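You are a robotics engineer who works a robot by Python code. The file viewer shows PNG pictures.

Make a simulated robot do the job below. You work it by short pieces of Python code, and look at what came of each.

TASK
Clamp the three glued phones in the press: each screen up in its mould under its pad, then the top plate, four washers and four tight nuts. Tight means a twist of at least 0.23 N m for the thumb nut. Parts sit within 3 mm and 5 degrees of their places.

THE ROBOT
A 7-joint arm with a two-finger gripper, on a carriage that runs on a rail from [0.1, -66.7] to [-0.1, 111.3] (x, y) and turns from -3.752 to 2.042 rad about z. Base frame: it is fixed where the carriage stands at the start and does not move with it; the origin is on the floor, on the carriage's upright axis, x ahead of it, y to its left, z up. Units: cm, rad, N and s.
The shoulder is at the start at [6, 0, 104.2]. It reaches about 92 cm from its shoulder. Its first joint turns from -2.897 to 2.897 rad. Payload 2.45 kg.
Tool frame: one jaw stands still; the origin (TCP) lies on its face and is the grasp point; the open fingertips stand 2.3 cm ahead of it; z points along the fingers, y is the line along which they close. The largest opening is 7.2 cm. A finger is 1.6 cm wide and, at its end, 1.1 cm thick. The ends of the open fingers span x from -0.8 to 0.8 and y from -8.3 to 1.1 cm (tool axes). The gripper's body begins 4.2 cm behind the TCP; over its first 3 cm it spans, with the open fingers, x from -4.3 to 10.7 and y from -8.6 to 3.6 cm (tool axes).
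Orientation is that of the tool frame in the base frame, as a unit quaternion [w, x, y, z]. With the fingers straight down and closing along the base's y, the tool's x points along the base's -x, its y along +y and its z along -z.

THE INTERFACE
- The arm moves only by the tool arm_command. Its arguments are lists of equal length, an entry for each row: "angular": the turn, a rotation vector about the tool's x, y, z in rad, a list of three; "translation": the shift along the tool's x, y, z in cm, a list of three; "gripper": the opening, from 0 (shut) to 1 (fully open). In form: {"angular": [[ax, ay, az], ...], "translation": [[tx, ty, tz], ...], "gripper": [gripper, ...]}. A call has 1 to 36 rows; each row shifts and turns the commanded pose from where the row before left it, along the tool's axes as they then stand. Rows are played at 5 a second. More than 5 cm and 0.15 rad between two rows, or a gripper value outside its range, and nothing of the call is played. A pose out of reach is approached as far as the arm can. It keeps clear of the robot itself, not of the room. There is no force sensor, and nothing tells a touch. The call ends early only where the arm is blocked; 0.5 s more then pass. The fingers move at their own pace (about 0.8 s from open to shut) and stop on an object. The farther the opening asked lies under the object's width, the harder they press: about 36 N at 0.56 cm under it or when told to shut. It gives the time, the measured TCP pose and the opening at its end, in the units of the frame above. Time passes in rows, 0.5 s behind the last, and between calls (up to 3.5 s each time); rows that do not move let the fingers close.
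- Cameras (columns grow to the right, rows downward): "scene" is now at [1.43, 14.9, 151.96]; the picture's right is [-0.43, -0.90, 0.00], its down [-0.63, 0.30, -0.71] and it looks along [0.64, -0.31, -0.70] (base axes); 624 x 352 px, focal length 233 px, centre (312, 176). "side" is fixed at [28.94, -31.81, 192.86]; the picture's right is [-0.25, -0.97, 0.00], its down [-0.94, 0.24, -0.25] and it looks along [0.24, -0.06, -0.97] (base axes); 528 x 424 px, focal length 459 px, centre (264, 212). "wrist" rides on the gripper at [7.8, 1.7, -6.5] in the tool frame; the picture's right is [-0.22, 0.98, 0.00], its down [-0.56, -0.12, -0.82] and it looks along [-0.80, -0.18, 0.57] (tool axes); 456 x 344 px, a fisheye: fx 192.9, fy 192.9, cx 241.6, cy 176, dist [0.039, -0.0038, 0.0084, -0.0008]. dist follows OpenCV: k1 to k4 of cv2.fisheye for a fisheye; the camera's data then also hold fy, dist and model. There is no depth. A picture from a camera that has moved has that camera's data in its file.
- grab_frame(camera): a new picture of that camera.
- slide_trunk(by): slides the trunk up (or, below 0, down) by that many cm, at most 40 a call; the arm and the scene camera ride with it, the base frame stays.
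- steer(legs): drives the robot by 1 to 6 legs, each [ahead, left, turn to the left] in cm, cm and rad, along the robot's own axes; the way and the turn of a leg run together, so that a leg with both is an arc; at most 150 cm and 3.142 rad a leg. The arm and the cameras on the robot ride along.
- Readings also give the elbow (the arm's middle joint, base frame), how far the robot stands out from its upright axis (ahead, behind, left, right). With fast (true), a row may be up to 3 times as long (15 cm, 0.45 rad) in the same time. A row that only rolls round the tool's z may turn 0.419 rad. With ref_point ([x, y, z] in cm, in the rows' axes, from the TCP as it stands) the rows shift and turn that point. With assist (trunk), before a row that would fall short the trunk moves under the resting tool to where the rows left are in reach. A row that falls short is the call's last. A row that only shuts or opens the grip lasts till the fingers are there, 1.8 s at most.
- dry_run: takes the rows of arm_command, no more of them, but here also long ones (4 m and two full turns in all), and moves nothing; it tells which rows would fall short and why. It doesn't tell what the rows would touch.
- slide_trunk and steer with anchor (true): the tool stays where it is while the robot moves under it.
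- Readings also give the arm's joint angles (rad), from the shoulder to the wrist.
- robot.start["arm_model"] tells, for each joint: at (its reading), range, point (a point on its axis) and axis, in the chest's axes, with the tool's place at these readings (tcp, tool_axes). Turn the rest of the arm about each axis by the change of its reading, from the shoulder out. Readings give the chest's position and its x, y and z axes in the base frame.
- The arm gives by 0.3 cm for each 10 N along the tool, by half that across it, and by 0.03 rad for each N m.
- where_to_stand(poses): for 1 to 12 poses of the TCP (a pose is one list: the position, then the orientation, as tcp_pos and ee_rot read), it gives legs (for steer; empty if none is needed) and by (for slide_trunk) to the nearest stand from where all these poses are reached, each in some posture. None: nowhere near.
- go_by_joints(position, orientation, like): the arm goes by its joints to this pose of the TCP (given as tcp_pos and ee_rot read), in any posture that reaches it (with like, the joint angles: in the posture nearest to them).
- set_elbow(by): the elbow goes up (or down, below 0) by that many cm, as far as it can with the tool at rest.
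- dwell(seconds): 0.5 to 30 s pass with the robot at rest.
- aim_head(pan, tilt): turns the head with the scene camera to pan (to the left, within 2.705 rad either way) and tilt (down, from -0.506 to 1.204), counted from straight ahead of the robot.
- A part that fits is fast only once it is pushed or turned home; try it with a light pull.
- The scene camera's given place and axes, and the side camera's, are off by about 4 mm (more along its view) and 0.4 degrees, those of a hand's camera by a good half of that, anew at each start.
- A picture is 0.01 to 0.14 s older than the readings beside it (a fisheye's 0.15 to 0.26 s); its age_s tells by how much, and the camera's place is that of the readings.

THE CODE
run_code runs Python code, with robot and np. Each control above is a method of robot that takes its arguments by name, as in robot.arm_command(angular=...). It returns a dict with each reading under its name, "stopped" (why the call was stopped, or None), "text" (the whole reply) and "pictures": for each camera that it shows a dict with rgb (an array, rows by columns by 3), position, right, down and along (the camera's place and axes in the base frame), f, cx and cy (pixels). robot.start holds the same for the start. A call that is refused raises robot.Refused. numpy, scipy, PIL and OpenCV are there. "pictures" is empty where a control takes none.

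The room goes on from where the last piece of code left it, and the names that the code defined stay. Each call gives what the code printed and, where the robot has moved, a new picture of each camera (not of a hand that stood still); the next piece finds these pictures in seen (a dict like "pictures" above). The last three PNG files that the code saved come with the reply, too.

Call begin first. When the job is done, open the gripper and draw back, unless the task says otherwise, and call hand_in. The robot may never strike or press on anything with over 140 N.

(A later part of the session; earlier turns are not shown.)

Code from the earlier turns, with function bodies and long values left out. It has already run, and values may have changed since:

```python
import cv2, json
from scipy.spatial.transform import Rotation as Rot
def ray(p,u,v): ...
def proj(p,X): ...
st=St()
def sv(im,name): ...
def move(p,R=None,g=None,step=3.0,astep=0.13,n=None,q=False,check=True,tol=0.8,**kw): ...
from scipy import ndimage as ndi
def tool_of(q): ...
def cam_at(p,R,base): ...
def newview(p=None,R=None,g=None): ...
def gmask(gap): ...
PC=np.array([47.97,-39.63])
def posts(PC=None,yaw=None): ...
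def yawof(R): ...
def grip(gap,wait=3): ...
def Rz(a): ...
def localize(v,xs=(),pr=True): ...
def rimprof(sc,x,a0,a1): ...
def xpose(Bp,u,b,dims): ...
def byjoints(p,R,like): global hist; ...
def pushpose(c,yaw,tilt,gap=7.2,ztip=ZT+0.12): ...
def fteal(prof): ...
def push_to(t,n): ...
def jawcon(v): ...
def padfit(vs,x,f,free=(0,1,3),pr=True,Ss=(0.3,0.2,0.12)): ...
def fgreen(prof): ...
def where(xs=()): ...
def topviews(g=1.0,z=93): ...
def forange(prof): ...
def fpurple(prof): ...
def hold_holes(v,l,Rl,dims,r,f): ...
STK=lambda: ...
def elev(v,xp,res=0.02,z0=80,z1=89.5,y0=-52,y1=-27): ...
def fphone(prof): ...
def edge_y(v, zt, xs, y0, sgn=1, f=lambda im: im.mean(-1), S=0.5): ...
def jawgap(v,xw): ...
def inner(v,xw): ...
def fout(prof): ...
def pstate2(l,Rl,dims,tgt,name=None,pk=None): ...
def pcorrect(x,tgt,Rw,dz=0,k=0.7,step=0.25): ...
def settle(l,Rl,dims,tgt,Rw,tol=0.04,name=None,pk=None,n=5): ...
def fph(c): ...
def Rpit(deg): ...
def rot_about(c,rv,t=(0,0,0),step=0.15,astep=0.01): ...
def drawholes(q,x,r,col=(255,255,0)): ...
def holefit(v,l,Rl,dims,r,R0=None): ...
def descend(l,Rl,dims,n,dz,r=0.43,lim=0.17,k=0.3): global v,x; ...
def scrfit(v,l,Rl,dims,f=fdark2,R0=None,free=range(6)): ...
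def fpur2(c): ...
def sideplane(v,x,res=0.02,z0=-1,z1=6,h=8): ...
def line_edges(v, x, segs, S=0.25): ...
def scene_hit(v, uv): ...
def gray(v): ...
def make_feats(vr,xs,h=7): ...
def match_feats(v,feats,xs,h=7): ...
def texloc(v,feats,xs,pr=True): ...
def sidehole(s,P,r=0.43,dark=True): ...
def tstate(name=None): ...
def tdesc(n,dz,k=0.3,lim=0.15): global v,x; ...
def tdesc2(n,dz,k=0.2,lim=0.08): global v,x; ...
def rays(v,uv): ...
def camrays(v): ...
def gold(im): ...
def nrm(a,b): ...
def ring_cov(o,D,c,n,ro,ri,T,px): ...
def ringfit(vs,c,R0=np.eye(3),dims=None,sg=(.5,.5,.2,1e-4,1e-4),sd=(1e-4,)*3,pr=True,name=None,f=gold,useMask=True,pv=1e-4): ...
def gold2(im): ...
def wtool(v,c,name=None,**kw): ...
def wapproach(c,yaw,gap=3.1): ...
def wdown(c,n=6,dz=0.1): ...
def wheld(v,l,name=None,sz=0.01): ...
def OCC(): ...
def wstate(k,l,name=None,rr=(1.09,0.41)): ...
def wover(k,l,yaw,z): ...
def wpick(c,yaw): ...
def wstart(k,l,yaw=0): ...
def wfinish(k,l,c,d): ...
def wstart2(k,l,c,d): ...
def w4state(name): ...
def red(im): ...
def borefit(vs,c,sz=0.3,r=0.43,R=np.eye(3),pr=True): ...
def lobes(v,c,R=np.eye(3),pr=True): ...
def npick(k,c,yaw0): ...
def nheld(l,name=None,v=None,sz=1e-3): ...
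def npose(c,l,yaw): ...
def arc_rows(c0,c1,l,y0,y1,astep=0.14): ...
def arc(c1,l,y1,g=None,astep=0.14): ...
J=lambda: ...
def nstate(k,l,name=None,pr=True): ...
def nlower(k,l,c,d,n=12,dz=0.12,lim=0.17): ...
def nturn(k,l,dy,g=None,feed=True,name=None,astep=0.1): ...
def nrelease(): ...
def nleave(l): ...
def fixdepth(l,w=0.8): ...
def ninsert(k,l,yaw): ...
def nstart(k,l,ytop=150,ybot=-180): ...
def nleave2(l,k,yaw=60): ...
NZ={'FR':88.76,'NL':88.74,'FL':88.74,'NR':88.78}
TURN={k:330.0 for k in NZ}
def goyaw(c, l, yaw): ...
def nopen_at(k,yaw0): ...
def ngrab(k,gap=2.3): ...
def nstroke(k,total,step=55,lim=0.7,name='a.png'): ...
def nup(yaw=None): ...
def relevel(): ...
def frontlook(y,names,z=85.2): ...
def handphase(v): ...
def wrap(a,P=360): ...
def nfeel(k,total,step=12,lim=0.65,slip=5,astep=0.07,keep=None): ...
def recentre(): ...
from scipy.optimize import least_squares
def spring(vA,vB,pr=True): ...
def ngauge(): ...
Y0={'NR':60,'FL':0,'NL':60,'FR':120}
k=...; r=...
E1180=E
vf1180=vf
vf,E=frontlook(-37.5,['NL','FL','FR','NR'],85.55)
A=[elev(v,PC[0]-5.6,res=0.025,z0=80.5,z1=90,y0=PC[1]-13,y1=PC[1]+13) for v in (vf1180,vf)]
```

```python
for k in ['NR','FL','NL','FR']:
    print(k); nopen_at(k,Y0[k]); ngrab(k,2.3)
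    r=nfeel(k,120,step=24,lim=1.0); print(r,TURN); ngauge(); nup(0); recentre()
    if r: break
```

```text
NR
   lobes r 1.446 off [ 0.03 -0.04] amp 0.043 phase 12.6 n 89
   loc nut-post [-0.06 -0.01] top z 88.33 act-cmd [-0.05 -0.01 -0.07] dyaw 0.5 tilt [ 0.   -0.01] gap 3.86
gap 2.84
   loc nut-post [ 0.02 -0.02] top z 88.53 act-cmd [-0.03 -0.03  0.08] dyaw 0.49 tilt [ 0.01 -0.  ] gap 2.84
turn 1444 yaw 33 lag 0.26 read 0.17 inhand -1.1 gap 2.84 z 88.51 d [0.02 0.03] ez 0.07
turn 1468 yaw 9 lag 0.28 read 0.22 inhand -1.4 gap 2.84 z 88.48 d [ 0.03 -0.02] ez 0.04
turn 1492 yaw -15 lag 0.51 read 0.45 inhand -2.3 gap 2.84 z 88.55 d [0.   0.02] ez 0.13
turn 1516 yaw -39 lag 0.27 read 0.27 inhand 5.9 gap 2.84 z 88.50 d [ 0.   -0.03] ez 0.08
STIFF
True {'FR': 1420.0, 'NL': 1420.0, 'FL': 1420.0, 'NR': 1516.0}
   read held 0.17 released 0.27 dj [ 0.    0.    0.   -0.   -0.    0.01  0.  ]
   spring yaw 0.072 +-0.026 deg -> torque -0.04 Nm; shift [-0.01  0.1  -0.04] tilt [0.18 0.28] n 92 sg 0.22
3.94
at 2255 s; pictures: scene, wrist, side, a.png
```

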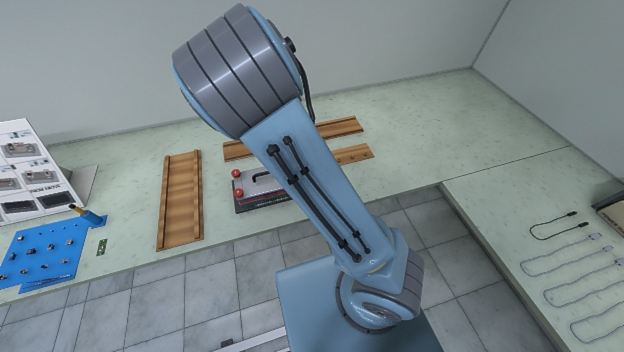

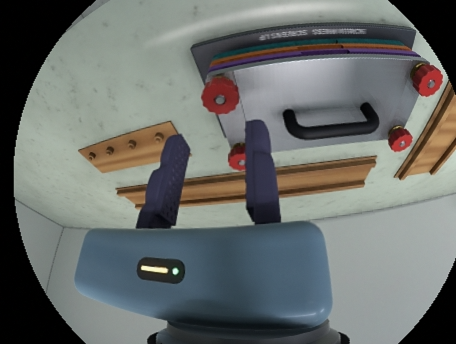

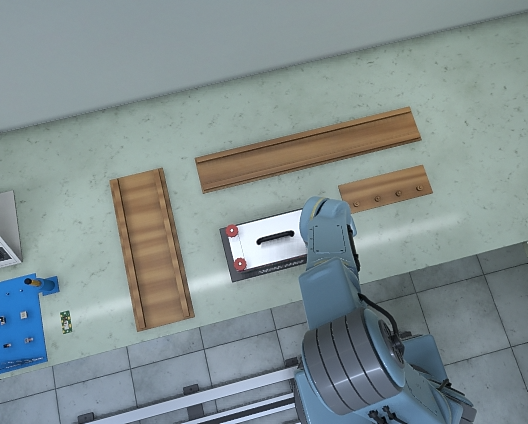

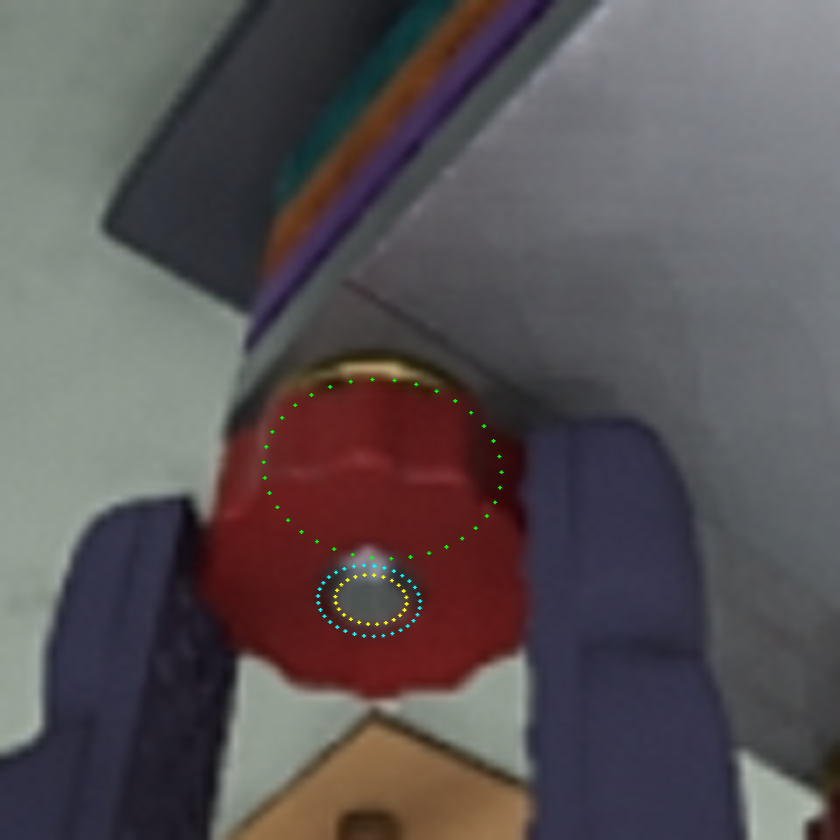

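```python
for k in ['FL','NL','FR']:
    print(k); nopen_at(k,Y0[k]); ngrab(k,2.3)
    r=nfeel(k,120,step=24,lim=1.0,slip=8); print(r,TURN); ngauge(); nup(0); recentre()
    if r: break
```

```text
FL
   lobes r 1.447 off [-0.09  0.06] amp 0.027 phase 11.4 n 86
   loc nut-post [0.08 0.05] top z 88.38 act-cmd [-0.02  0.04  0.13] dyaw 0.48 tilt [ 0.01 -0.01] gap 3.94
gap 2.82
   loc nut-post [-0.09 -0.01] top z 88.37 act-cmd [-0.11  0.03  0.12] dyaw 0.4 tilt [ 0.   -0.01] gap 2.82
turn 1444 yaw -28 lag 0.35 read 0.23 inhand -0.3 gap 2.82 z 88.40 d [-0.11  0.07] ez 0.15
turn 1468 yaw -52 lag 1.20 read 1.21 inhand -11.2 gap 2.87 z 88.39 d [-0.06  0.06] ez 0.15
STIFF
True {'FR': 1420.0, 'NL': 1420.0, 'FL': 1468.0, 'NR': 1516.0}
   read held 1.21 released 0.08 dj [-0.    0.   -0.    0.    0.01  0.    0.01]
   spring yaw -1.061 +-0.014 deg -> torque 0.62 Nm; shift [ 0.01  0.02 -0.01] tilt [ 0.14 -0.13] n 82 sg 0.19
3.89
at 2276 s; pictures: scene, wrist, side, a.png
```

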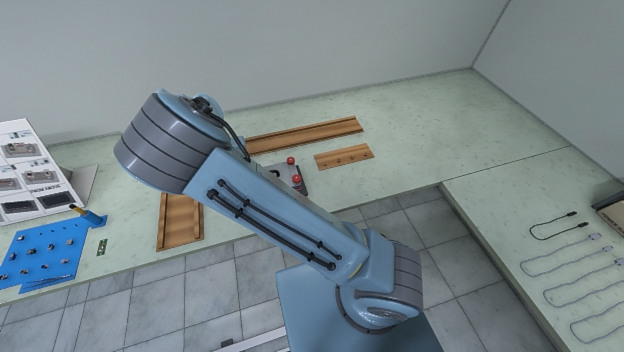

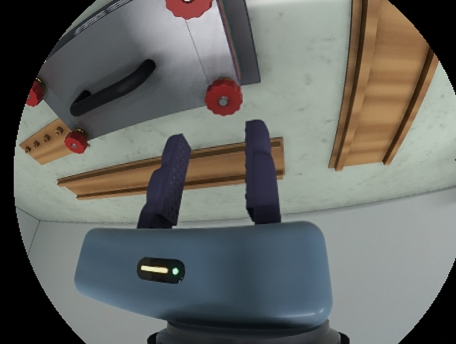

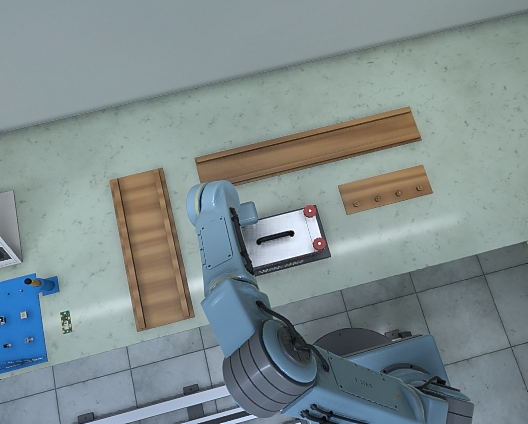

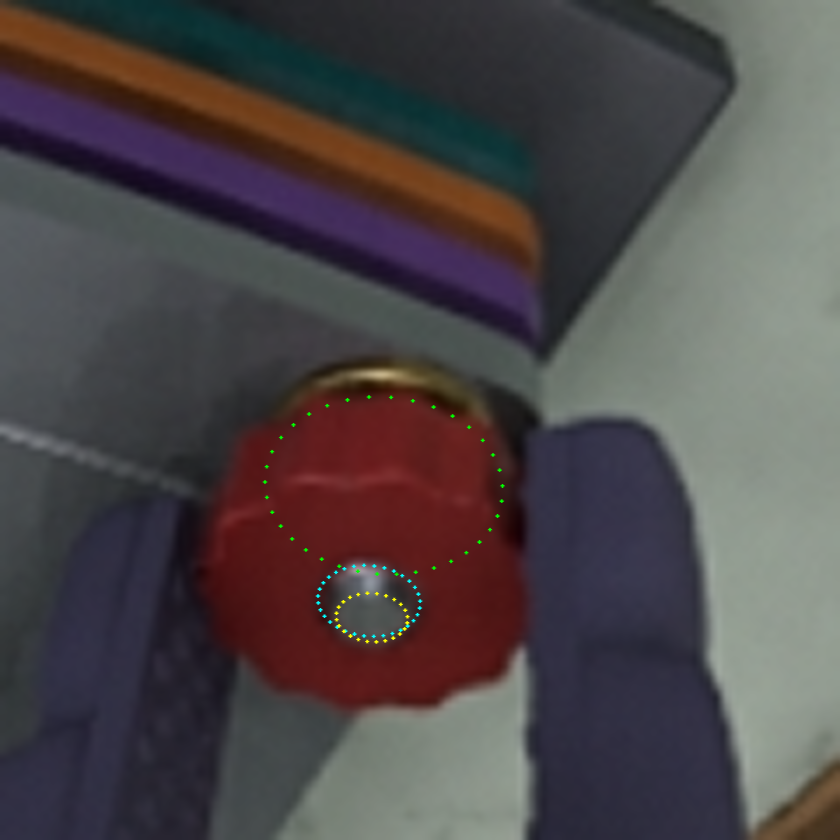

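```python
TQ={'FL':0.62}
k='NR'; nopen_at(k,60); ngrab(k,2.3)
r=nfeel(k,96,step=8,lim=0.95,slip=8); print(r,TURN); TQ[k]=ngauge(); nup(0); recentre()
```

```text
lobes r 1.468 off [ 0.01 -0.04] amp 0.054 phase 6.6 n 86
   loc nut-post [ 0.01 -0.02] top z 88.31 act-cmd [ 0.24  0.02 -0.12] dyaw 0.58 tilt [ 0.01 -0.  ] gap 3.89
gap 2.84
   loc nut-post [ 0.01 -0.02] top z 88.19 act-cmd [ 0.25 -0.01 -0.28] dyaw 0.22 tilt [ 0.01 -0.  ] gap 2.84
turn 1524 yaw 43 lag 0.57 read 0.54 inhand -0.7 gap 2.84 z 88.22 d [0.03 0.03] ez -0.25
turn 1532 yaw 35 lag 0.45 read 0.39 inhand -1.1 gap 2.84 z 88.18 d [0.03 0.01] ez -0.28
turn 1540 yaw 27 lag 0.61 read 0.52 inhand 1.2 gap 2.84 z 88.24 d [-0.01  0.02] ez -0.22
turn 1548 yaw 19 lag 0.33 read 0.33 inhand 0.1 gap 2.84 z 88.17 d [0.03 0.  ] ez -0.29
turn 1556 yaw 11 lag 0.50 read 0.46 inhand 0.2 gap 2.84 z 88.21 d [ 0.01 -0.02] ez -0.25
turn 1564 yaw 3 lag 0.59 read 0.53 inhand 2.8 gap 2.84 z 88.17 d [ 0.04 -0.02] ez -0.29
turn 1572 yaw -5 lag 1.04 read 1.08 inhand 10.6 gap 2.84 z 88.20 d [ 0.03 -0.04] ez -0.25
STIFF
True {'FR': 1420.0, 'NL': 1420.0, 'FL': 1468.0, 'NR': 1572.0}
   read held 0.97 released 0.39 dj [-0.01 -0.   -0.01  0.   -0.01  0.01  0.01]
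   spring yaw -0.481 +-0.015 deg -> torque 0.28 Nm; shift [-0.1   0.06  0.23] tilt [ 0.09 -0.02] n 73 sg 0.16
3.92
at 2304 s; pictures: scene, wrist, side, a.png
```

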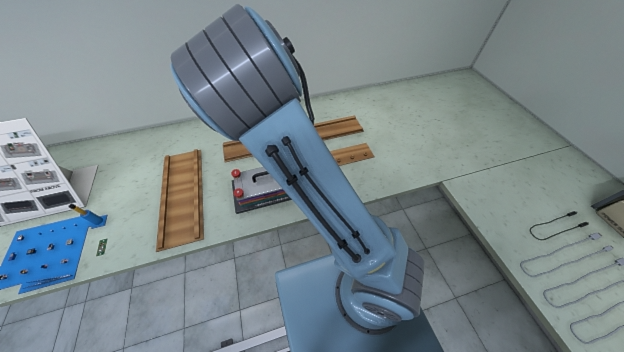

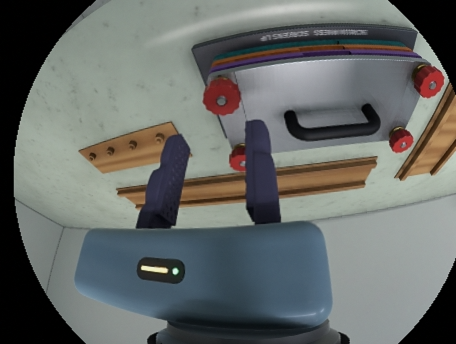

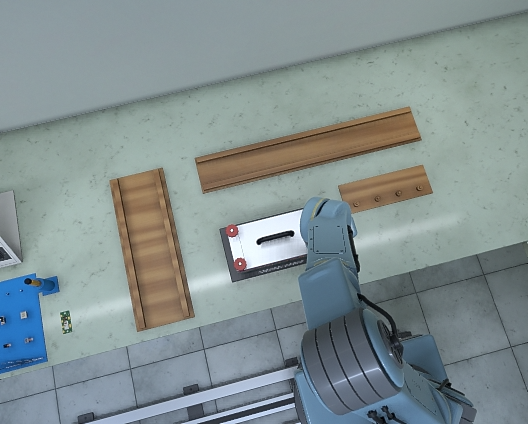

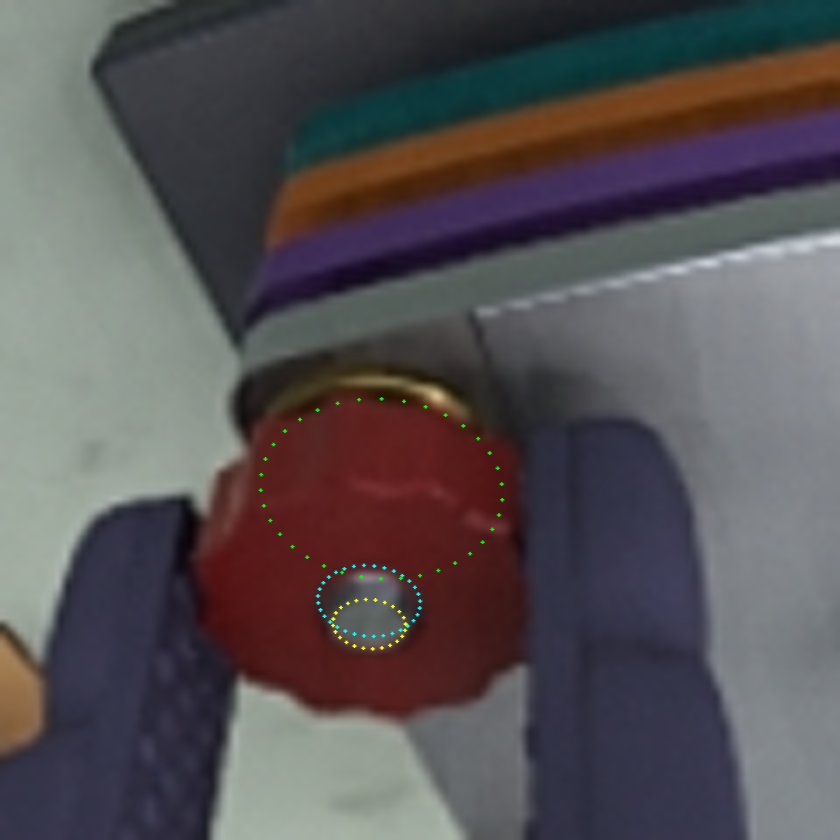

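```python
for k in ['NL','FR']:
    print(k); nopen_at(k,Y0[k]+20); ngrab(k,2.3)
    r=nfeel(k,180,step=10,lim=0.95,slip=8); print(r,TURN); TQ[k]=ngauge(); nup(0); recentre()
print(TQ)
```

```text
NL
   lobes r 1.449 off [-0.05 -0.03] amp 0.03 phase 11.3 n 87
   loc nut-post [0.01 0.04] top z 88.41 act-cmd [-0.   -0.    0.15] dyaw 0.48 tilt [ 0.01 -0.01] gap 3.92
gap 2.86
   loc nut-post [-0.01  0.04] top z 88.33 act-cmd [-0.01  0.04  0.1 ] dyaw 0.43 tilt [0.01 0.  ] gap 2.86
turn 1430 yaw 76 lag 0.40 read 0.27 inhand -0.4 gap 2.86 z 88.34 d [-0.02  0.05] ez 0.12
turn 1440 yaw 66 lag 0.66 read 0.57 inhand -0.1 gap 2.86 z 88.33 d [-0.01  0.05] ez 0.10
turn 1450 yaw 56 lag 0.96 read 0.95 inhand 5.2 gap 2.89 z 88.29 d [-0.    0.05] ez 0.07
STIFF
True {'FR': 1420.0, 'NL': 1450.0, 'FL': 1468.0, 'NR': 1572.0}
   read held 0.95 released 0.39 dj [-0.    0.   -0.    0.    0.    0.    0.01]
   spring yaw -0.506 +-0.011 deg -> torque 0.29 Nm; shift [-0.04  0.02 -0.01] tilt [0.04 0.07] n 85 sg 0.11
3.87
FR
   lobes r 1.503 off [ 0.03 -0.05] amp 0.022 phase 7.7 n 73
   loc nut-post [ 0.02 -0.05] top z 88.34 act-cmd [ 0.22  0.05 -0.09] dyaw 0.19 tilt [ 0. -0.] gap 3.87
gap 2.87
   loc nut-post [-0.03  0.06] top z 88.3 act-cmd [ 0.19  0.11 -0.17] dyaw 0.58 tilt [ 0.01 -0.  ] gap 2.87
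turn 1430 yaw 132 lag 0.56 read 0.52 inhand 0.6 gap 2.87 z 88.36 d [-0.03  0.04] ez -0.10
turn 1440 yaw 122 lag 0.61 read 0.53 inhand 0.2 gap 2.87 z 88.33 d [-0.03  0.05] ez -0.14
turn 1450 yaw 112 lag 0.45 read 0.50 inhand 0.1 gap 2.87 z 88.30 d [-0.02  0.05] ez -0.16
turn 1460 yaw 102 lag 0.40 read 0.42 inhand -0.5 gap 2.87 z 88.34 d [0.01 0.06] ez -0.11
turn 1470 yaw 92 lag 0.68 read 0.67 inhand -0.3 gap 2.87 z 88.29 d [0.01 0.06] ez -0.17
turn 1480 yaw 82 lag 0.55 read 0.54 inhand 0.3 gap 2.87 z 88.29 d [0.04 0.06] ez -0.16
turn 1490 yaw 72 lag 0.52 read 0.51 inhand 0.0 gap 2.87 z 88.31 d [0.04 0.04] ez -0.14
turn 1500 yaw 62 lag 1.06 read 1.00 inhand 1.2 gap 2.87 z 88.30 d [0.04 0.03] ez -0.14
STIFF
True {'FR': 1500.0, 'NL': 1450.0, 'FL': 1468.0, 'NR': 1572.0}
   read held 0.85 released 0.33 dj [-0.01 -0.   -0.01  0.    0.    0.    0.01]
   spring yaw -0.711 +-0.032 deg -> torque 0.41 Nm; shift [-0.14 -0.05  0.09] tilt [-0.3  -0.09] n 81 sg 0.33
3.85
{'FL': 0.62, 'NR': np.float64(0.2799089167935739), 'NL': np.float64(0.29452572371410407), 'FR': np.float64(0.4135072396901605)}
at 2361 s; pictures: scene, wrist, side, a.png
```

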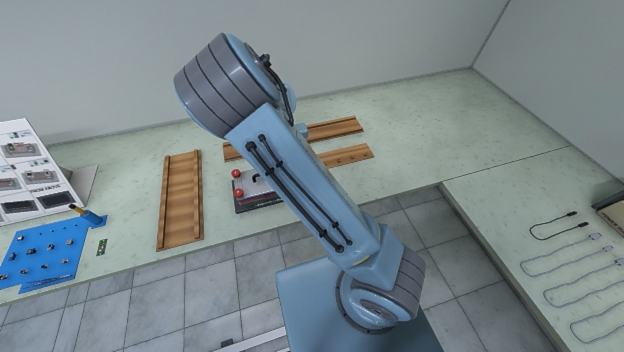

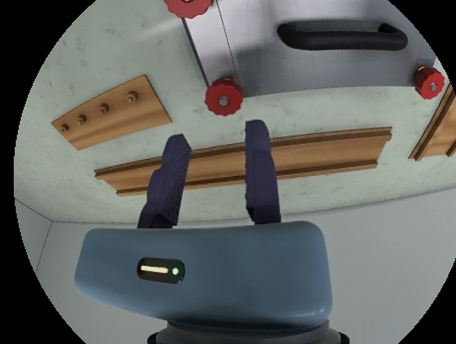

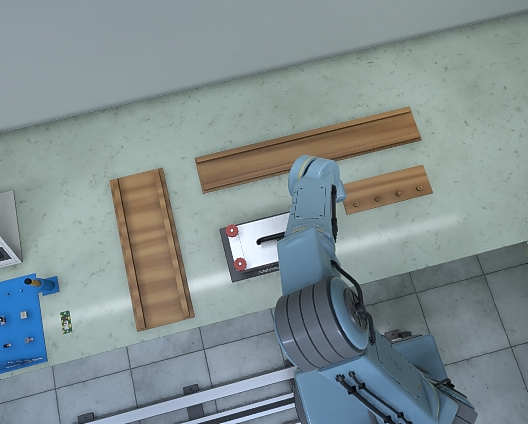

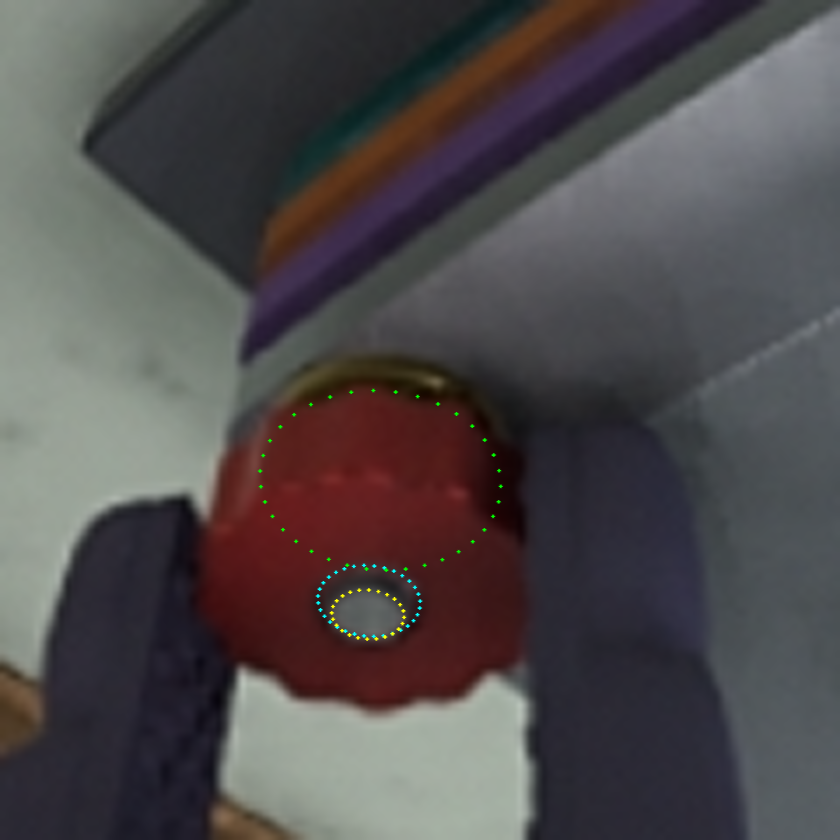

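```python
for k in ['NR','NL']:
    print(k); nopen_at(k,{'NR':80,'NL':60}[k]); ngrab(k,2.3)
    r=nfeel(k,20,step=4,lim=1.3,slip=14); print(r,TURN); TQ[k]=ngauge(); nup(0); recentre()
print(TQ)
```

```text
NR
   lobes r 1.507 off [-0.01 -0.06] amp 0.039 phase -8.8 n 70
   loc nut-post [0.03 0.01] top z 88.34 act-cmd [ 0.08 -0.1   0.04] dyaw 0.72 tilt [ 0.   -0.01] gap 3.85
gap 2.81
   loc nut-post [0.03 0.04] top z 88.26 act-cmd [ 0.1  -0.07 -0.03] dyaw 0.77 tilt [ 0. -0.] gap 2.81
turn 1576 yaw 62 lag 1.62 read 1.56 inhand 3.0 gap 2.84 z 88.24 d [0.05 0.06] ez -0.05
STIFF
True {'FR': 1500.0, 'NL': 1450.0, 'FL': 1468.0, 'NR': 1576.0}
   read held 1.4 released 0.32 dj [-0.01  0.   -0.01  0.    0.    0.    0.01]
   spring yaw -1.015 +-0.009 deg -> torque 0.59 Nm; shift [-0.08 -0.04  0.05] tilt [-0.01 -0.02] n 111 sg 0.11
3.84
NL
   lobes r 1.426 off [-0.08 -0.05] amp 0.037 phase -14.1 n 92
   loc nut-post [-0.08 -0.09] top z 88.42 act-cmd [-0.21  0.02  0.12] dyaw 0.25 tilt [ 0.01 -0.01] gap 3.84
gap 2.85
   loc nut-post [0.02 0.07] top z 88.34 act-cmd [-0.19  0.08  0.09] dyaw 0.62 tilt [ 0.01 -0.  ] gap 2.85
turn 1454 yaw 56 lag 1.51 read 1.54 inhand 2.4 gap 2.9 z 88.26 d [0.03 0.13] ez 0.01
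STIFF
True {'FR': 1500.0, 'NL': 1454.0, 'FL': 1468.0, 'NR': 1576.0}
   read held 1.39 released 0.36 dj [-0.01  0.   -0.01  0.01  0.01 -0.01  0.02]
   spring yaw -1.023 +-0.016 deg -> torque 0.59 Nm; shift [-0.06  0.04 -0.01] tilt [-0.09 -0.4 ] n 83 sg 0.13
3.86
{'FL': 0.62, 'NR': np.float64(0.5907719709094884), 'NL': np.float64(0.5949023874841204), 'FR': np.float64(0.4135072396901605)}
at 2401 s; pictures: scene, wrist, side, a.png
```

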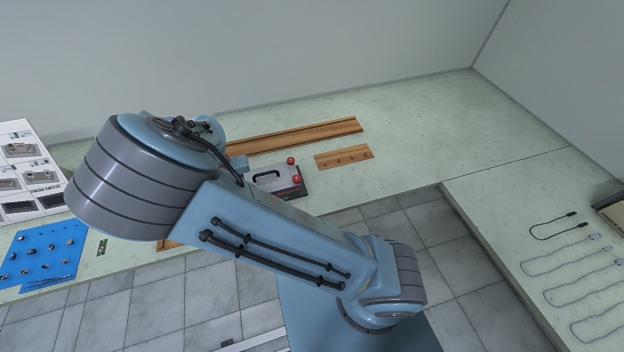

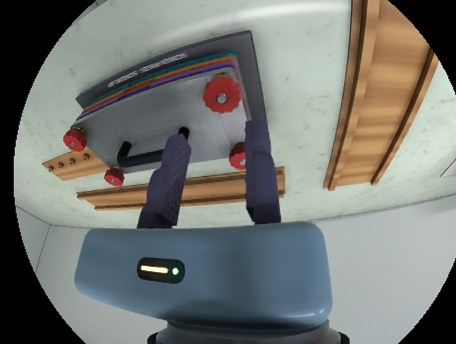

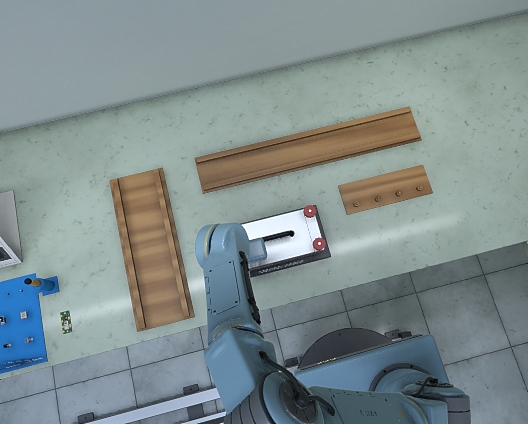

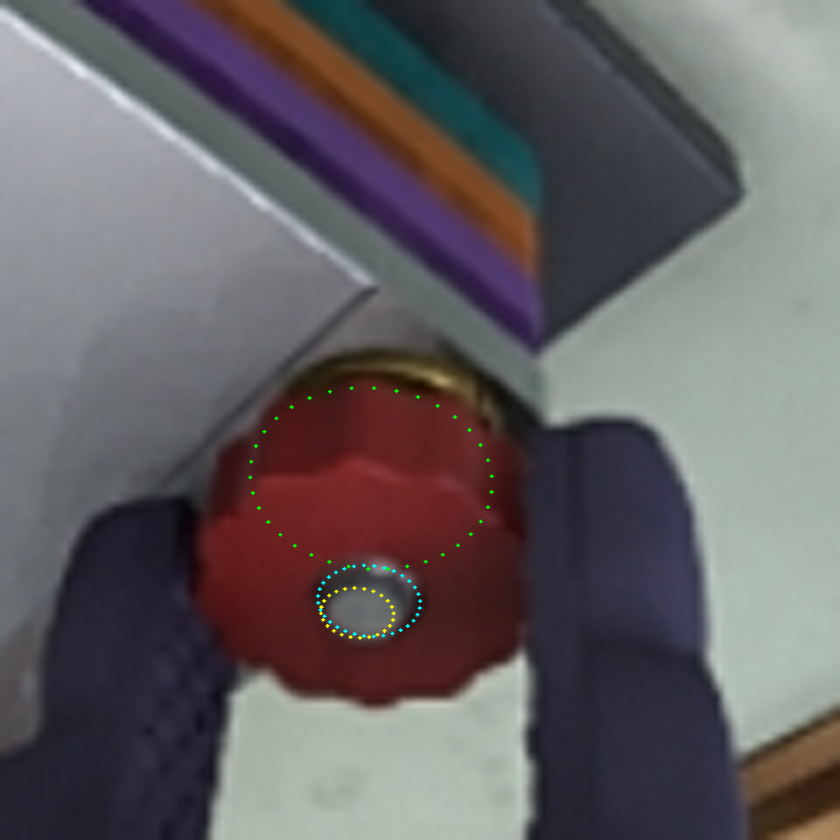

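```python
for k in ['FR','FL']:
    print(k); nopen_at(k,{'FR':70,'FL':-30}[k]); ngrab(k,2.3)
    r=nfeel(k,20,step=4,lim=1.25,slip=14); print(r,TURN); TQ[k]=ngauge(); nup(0); recentre()
print(TQ)
```

```text
FR
   lobes r 1.443 off [-0.01 -0.02] amp 0.043 phase -10.8 n 81
   loc nut-post [-0.   -0.05] top z 88.43 act-cmd [ 0.15  0.16 -0.1 ] dyaw 0.54 tilt [ 0.   -0.01] gap 3.86
gap 2.83
   loc nut-post [0.03 0.02] top z 88.28 act-cmd [ 0.18  0.18 -0.17] dyaw 0.63 tilt [ 0.01 -0.01] gap 2.83
turn 1504 yaw 60 lag 0.66 read 0.55 inhand 0.3 gap 2.83 z 88.28 d [0.03 0.02] ez -0.18
turn 1508 yaw 56 lag 0.54 read 0.50 inhand 0.3 gap 2.83 z 88.29 d [0.03 0.01] ez -0.17
turn 1512 yaw 52 lag 0.61 read 0.50 inhand 0.3 gap 2.83 z 88.25 d [0.03 0.01] ez -0.21
turn 1516 yaw 48 lag 0.74 read 0.71 inhand 0.7 gap 2.83 z 88.28 d [0.04 0.02] ez -0.17
turn 1520 yaw 44 lag 0.72 read 0.71 inhand 1.5 gap 2.83 z 88.27 d [0.05 0.03] ez -0.18
False {'FR': 1520.0, 'NL': 1454.0, 'FL': 1468.0, 'NR': 1576.0}
   read held 0.71 released 0.49 dj [ 0.    0.    0.   -0.   -0.01  0.01  0.  ]
   spring yaw -0.013 +-0.022 deg -> torque 0.01 Nm; shift [-0.07  0.02 -0.01] tilt [0.14 0.44] n 112 sg 0.24
3.83
FL
   lobes r 1.472 off [-0.08  0.07] amp 0.03 phase 14.9 n 72
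   loc nut-post [-0.04 -0.05] top z 88.27 act-cmd [-0.11  0.06 -0.12] dyaw 0.81 tilt [ 0.01 -0.  ] gap 3.83
gap 2.86
   loc nut-post [-0.04  0.04] top z 88.48 act-cmd [-0.15  0.1   0.  ] dyaw 0.52 tilt [ 0. -0.] gap 2.86
turn 1472 yaw -35 lag 1.12 read 1.23 inhand 5.9 gap 2.88 z 88.47 d [0.   0.02] ez -0.01
turn 1476 yaw -39 lag 1.19 read 1.24 inhand 7.0 gap 2.88 z 88.46 d [0.01 0.02] ez -0.02
turn 1480 yaw -43 lag 1.14 read 1.11 inhand -13.7 gap 2.82 z 88.46 d [ 0.04 -0.06] ez -0.01
turn 1484 yaw -47 lag 1.47 read 1.41 inhand -14.0 gap 2.89 z 88.48 d [ 0.03 -0.01] ez 0.00
STIFF
True {'FR': 1520.0, 'NL': 1454.0, 'FL': 1484.0, 'NR': 1576.0}
   read held 1.41 released 0.54 dj [-0.    0.   -0.    0.    0.    0.    0.01]
   spring yaw -0.978 +-0.022 deg -> torque 0.57 Nm; shift [ 0.03  0.02 -0.01] tilt [ 0.01 -0.08] n 77 sg 0.20
3.89
{'FL': np.float64(0.568802089557895), 'NR': np.float64(0.5907719709094884), 'NL': np.float64(0.5949023874841204), 'FR': np.float64(0.007510058821909142)}
at 2448 s; pictures: scene, wrist, side, a.png
```

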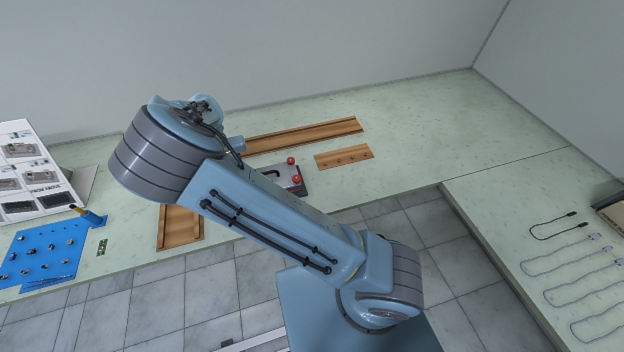

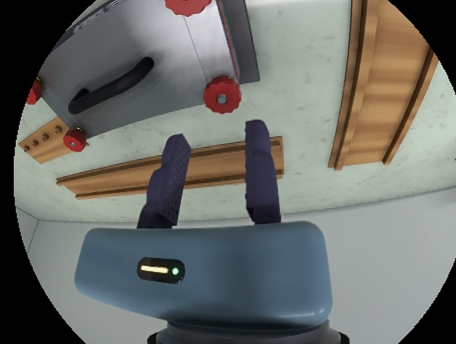

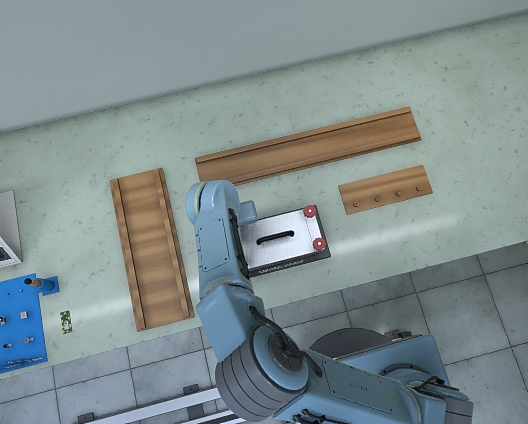

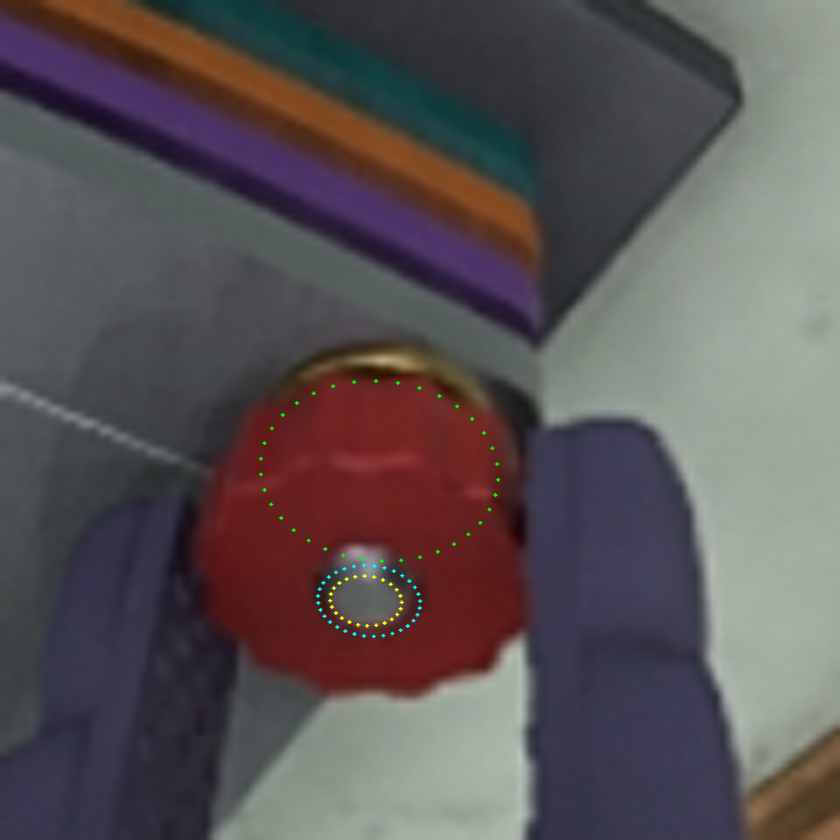

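```python
k='FR'; nopen_at(k,130); ngrab(k,2.3)
r=nfeel(k,120,step=6,lim=1.25,slip=14); print(r,TURN); TQ[k]=ngauge(); nup(0); recentre()
print(TQ)
```

```text
lobes r 1.511 off [ 0.02 -0.06] amp 0.024 phase 2.4 n 71
   loc nut-post [-0.06 -0.08] top z 88.33 act-cmd [ 0.06  0.03 -0.15] dyaw 0.64 tilt [ 0.01 -0.  ] gap 3.89
gap 2.81
   loc nut-post [ 0.06 -0.02] top z 88.36 act-cmd [ 0.12  0.01 -0.13] dyaw 0.51 tilt [0. 0.] gap 2.81
turn 1526 yaw 131 lag 0.80 read 0.71 inhand -0.6 gap 2.81 z 88.35 d [ 0.01 -0.02] ez -0.14
turn 1532 yaw 125 lag 0.66 read 0.61 inhand -0.1 gap 2.81 z 88.31 d [ 0.03 -0.  ] ez -0.18
turn 1538 yaw 119 lag 1.07 read 0.97 inhand -0.8 gap 2.81 z 88.31 d [ 0.03 -0.02] ez -0.18
turn 1544 yaw 113 lag 0.95 read 0.89 inhand -0.6 gap 2.81 z 88.31 d [ 0.02 -0.03] ez -0.18
turn 1550 yaw 107 lag 0.69 read 0.72 inhand 0.2 gap 2.81 z 88.35 d [ 0.03 -0.05] ez -0.14
turn 1556 yaw 101 lag 0.90 read 0.99 inhand 1.1 gap 2.81 z 88.35 d [ 0.03 -0.06] ez -0.13
turn 1562 yaw 95 lag 0.61 read 0.58 inhand 0.2 gap 2.81 z 88.33 d [ 0.02 -0.05] ez -0.15
turn 1568 yaw 89 lag 0.79 read 0.74 inhand 1.0 gap 2.81 z 88.31 d [ 0.01 -0.05] ez -0.17
turn 1574 yaw 83 lag 0.82 read 0.74 inhand 0.6 gap 2.81 z 88.30 d [ 0.02 -0.04] ez -0.18
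turn 1580 yaw 77 lag 0.80 read 0.72 inhand 2.2 gap 2.81 z 88.31 d [-0.   -0.04] ez -0.16
turn 1586 yaw 71 lag 0.93 read 0.93 inhand 7.0 gap 2.81 z 88.32 d [-0.01 -0.11] ez -0.16
turn 1592 yaw 65 lag 1.50 read 1.40 inhand 12.3 gap 2.81 z 88.31 d [-0.06 -0.17] ez -0.16
STIFF
True {'FR': 1592.0, 'NL': 1454.0, 'FL': 1484.0, 'NR': 1576.0}
   read held 1.4 released 0.73 dj [-0.    0.   -0.01  0.   -0.    0.01  0.01]
   spring yaw -0.726 +-0.028 deg -> torque 0.42 Nm; shift [-0.03  0.04  0.11] tilt [-0.07  0.08] n 86 sg 0.31
3.92
{'FL': np.float64(0.568802089557895), 'NR': np.float64(0.5907719709094884), 'NL': np.float64(0.5949023874841204), 'FR': np.float64(0.4222606130494319)}
at 2486 s; pictures: scene, wrist, side, a.png
```

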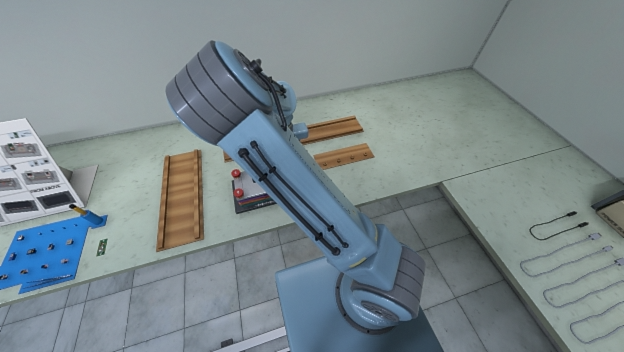

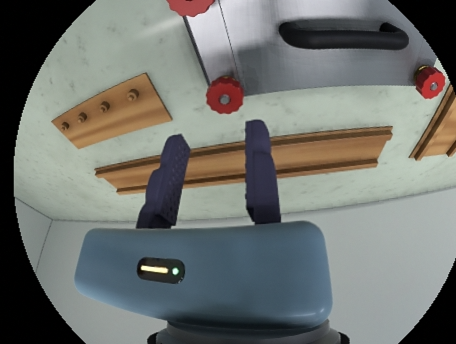

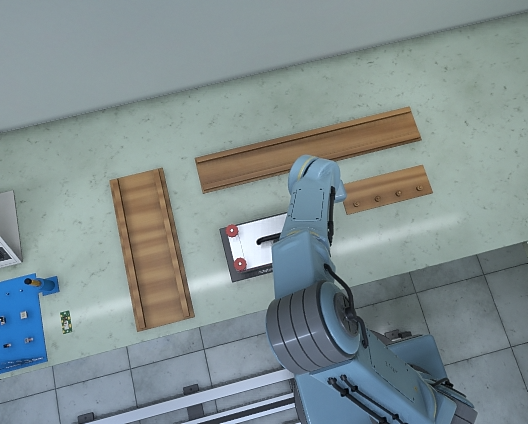

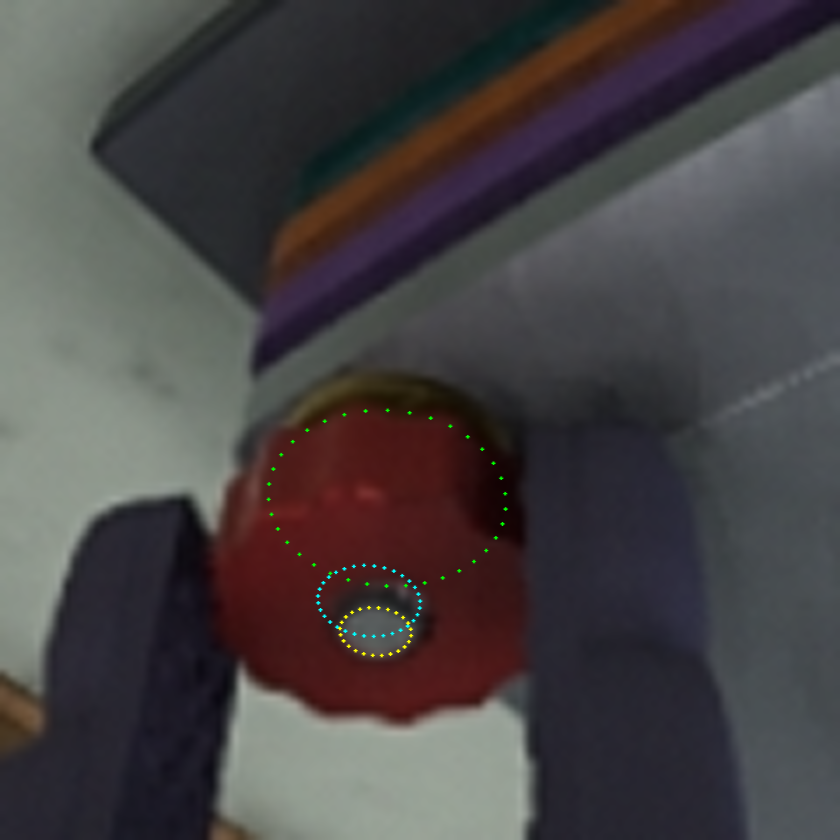

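```python
def ncheck(k,y0,total=18):
    print(k); nopen_at(k,y0); v=ngrab(k,2.3); p0=lobes(v,np.r_[posts()[k],NZ[k]],pr=False); t0=TURN[k]; z0=NZ[k]
    r=nfeel(k,total,step=3,lim=1.45,slip=14); v=newview(); 
    try: v=localize(v,OCC(),pr=False)
    except Exception: pass
    p1=lobes(v,np.r_[posts()[k],NZ[k]],pr=False); TQ[k]=ngauge(); NZ[k]=z0
    print(f'   {k}: hand turned {TURN[k]-t0:.0f}, nut phase {p0:.1f} -> {p1:.1f}, torque {TQ[k]:.2f}'); nup(0); recentre()
ncheck('NL',30); ncheck('FR',20); print(TQ)
```

```text
NL
   lobes r 1.438 off [-0.12  0.03] amp 0.031 phase -14.6 n 78
   loc nut-post [ 0.04 -0.01] top z 88.34 act-cmd [-0.18 -0.07  0.07] dyaw 0.85 tilt [ 0.   -0.01] gap 3.92
gap 2.84
   loc nut-post [-0.02  0.03] top z 88.41 act-cmd [-0.2  -0.04  0.11] dyaw 0.78 tilt [ 0.   -0.01] gap 2.84
turn 1457 yaw 27 lag 1.33 read 1.36 inhand 1.2 gap 2.84 z 88.48 d [-0.03  0.01] ez 0.18
turn 1460 yaw 24 lag 1.44 read 1.30 inhand 3.7 gap 2.84 z 88.43 d [0.01 0.02] ez 0.13
turn 1463 yaw 21 lag 1.62 read 1.49 inhand 4.4 gap 2.84 z 88.42 d [0.05 0.03] ez 0.12
STIFF
   read held 1.49 released 0.55 dj [ 0.    0.   -0.   -0.    0.    0.01  0.01]
   spring yaw -0.992 +-0.010 deg -> torque 0.58 Nm; shift [-0.09  0.04  0.  ] tilt [0.13 0.41] n 84 sg 0.14
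   NL: hand turned 9, nut phase -14.4 -> 13.3, torque 0.58
3.99
FR
   lobes r 1.446 off [0.02 0.  ] amp 0.043 phase -1.2 n 93
   raw nut-post [ 0.08 -0.05] top z 88.37 act-cmd [0.3  0.01 0.14] dyaw 0.51 tilt [-0.   -0.01] gap 3.99
gap 2.84
   loc nut-post [-0.   -0.03] top z 88.21 act-cmd [ 0.29 -0.02  0.03] dyaw 0.72 tilt [ 0.   -0.01] gap 2.84
turn 1595 yaw 10 lag 1.33 read 1.35 inhand 2.2 gap 2.87 z 88.25 d [-0.02  0.04] ez 0.07
turn 1598 yaw 7 lag 1.61 read 1.59 inhand 6.2 gap 2.87 z 88.31 d [-0.06  0.03] ez 0.13
STIFF
   read held 1.59 released 0.67 dj [-0.    0.   -0.    0.    0.    0.    0.01]
   spring yaw -0.992 +-0.009 deg -> torque 0.58 Nm; shift [-0.01  0.06  0.  ] tilt [0.06 0.02] n 77 sg 0.14
   FR: hand turned 6, nut phase -0.5 -> -0.0, torque 0.58
3.86
{'FL': np.float64(0.568802089557895), 'NR': np.float64(0.5907719709094884), 'NL': np.float64(0.5774128768091636), 'FR': np.float64(0.5774116296156409)}
at 2526 s; pictures: scene, wrist, side, a.png
```

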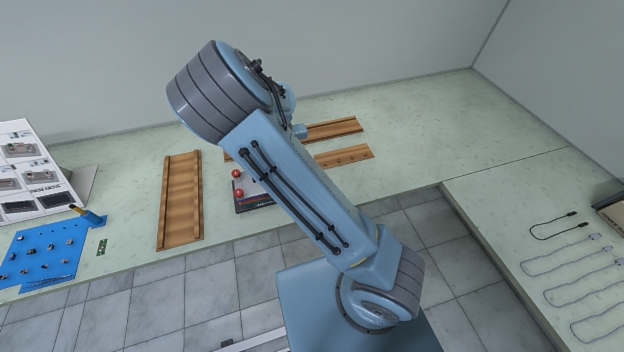

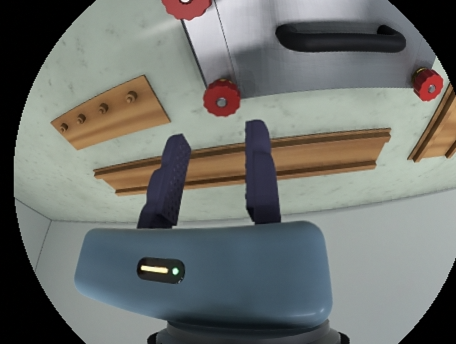

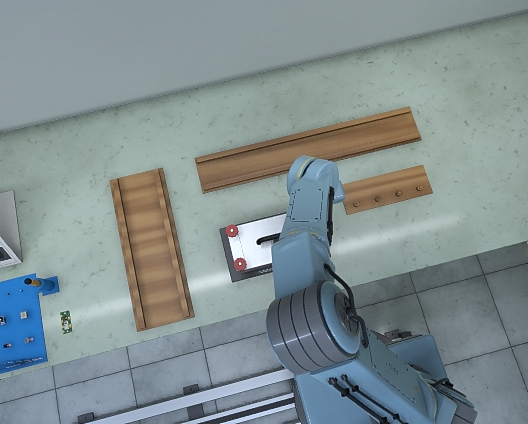

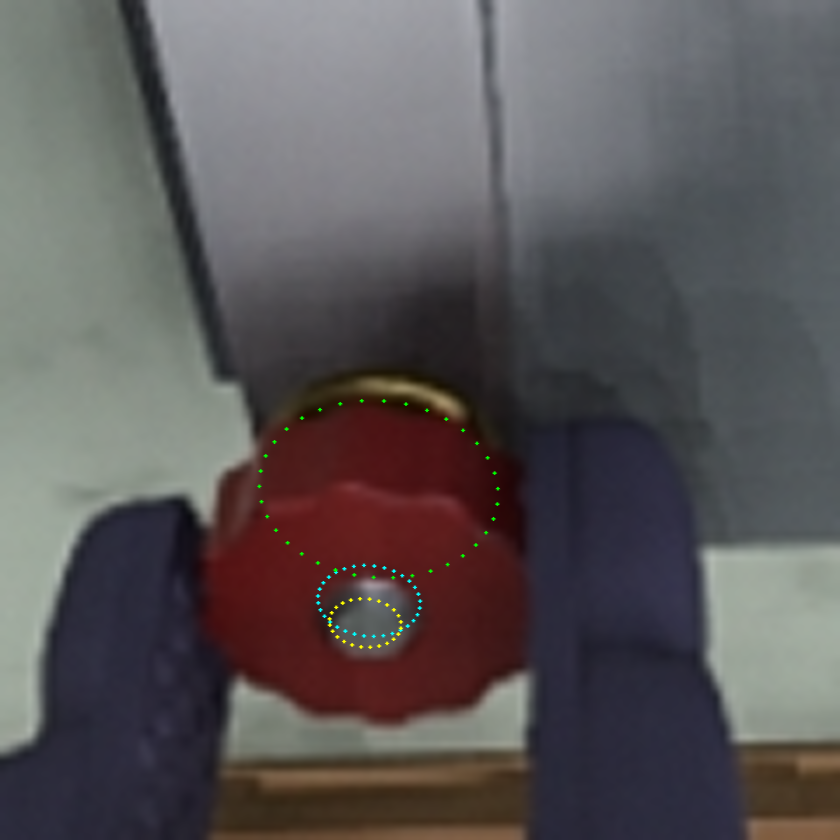

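```python
ncheck('NR',20,total=9); ncheck('FL',-60,total=9); print(TQ)
```

```text
NR
   lobes r 1.454 off [ 0.03 -0.02] amp 0.04 phase -10.1 n 84
   loc nut-post [ 0.06 -0.02] top z 88.36 act-cmd [-0.05 -0.18  0.02] dyaw 0.64 tilt [ 0. -0.] gap 3.86
gap 2.83
   loc nut-post [0.05 0.03] top z 88.22 act-cmd [ 0.   -0.14 -0.09] dyaw 0.62 tilt [ 0.01 -0.  ] gap 2.83
turn 1579 yaw 31 lag 1.35 read 1.31 inhand 3.4 gap 2.87 z 88.24 d [0.05 0.04] ez -0.07
turn 1582 yaw 28 lag 1.44 read 1.47 inhand 6.1 gap 2.87 z 88.21 d [0.08 0.04] ez -0.10
turn 1585 yaw 25 lag 1.39 read 1.39 inhand 9.9 gap 2.85 z 88.22 d [0.11 0.05] ez -0.08
   read held 1.39 released 0.8 dj [-0.    0.   -0.    0.    0.    0.    0.01]
   spring yaw -0.500 +-0.011 deg -> torque 0.29 Nm; shift [-0.09  0.04 -0.  ] tilt [-0.01  0.06] n 86 sg 0.12
   NR: hand turned 9, nut phase -11.1 -> -9.5, torque 0.29
3.82
FL
   lobes r 1.465 off [-0.05  0.06] amp 0.036 phase 14.3 n 80
   loc nut-post [0.07 0.1 ] top z 88.29 act-cmd [-0.31  0.17  0.09] dyaw 0.64 tilt [-0. -0.] gap 3.87
gap 2.85
   loc nut-post [ 0.02 -0.09] top z 88.32 act-cmd [-0.29  0.08  0.05] dyaw 0.78 tilt [ 0.01 -0.01] gap 2.85
turn 1487 yaw -64 lag 1.37 read 1.40 inhand 1.7 gap 2.85 z 88.33 d [ 0.01 -0.08] ez 0.06
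turn 1490 yaw -67 lag 1.53 read 1.57 inhand 5.3 gap 2.85 z 88.33 d [ 0.   -0.04] ez 0.06
STIFF
   read held 1.41 released 0.58 dj [ 0.    0.   -0.    0.    0.    0.01  0.01]
   spring yaw -0.973 +-0.021 deg -> torque 0.57 Nm; shift [ 0.03  0.01 -0.01] tilt [ 0.09 -0.07] n 121 sg 0.27
   FL: hand turned 6, nut phase -14.7 -> 14.6, torque 0.57
3.91
{'FL': np.float64(0.5657884441752935), 'NR': np.float64(0.290765712665085), 'NL': np.float64(0.5774128768091636), 'FR': np.float64(0.5774116296156409)}
at 2567 s; pictures: scene, wrist, side, a.png
```

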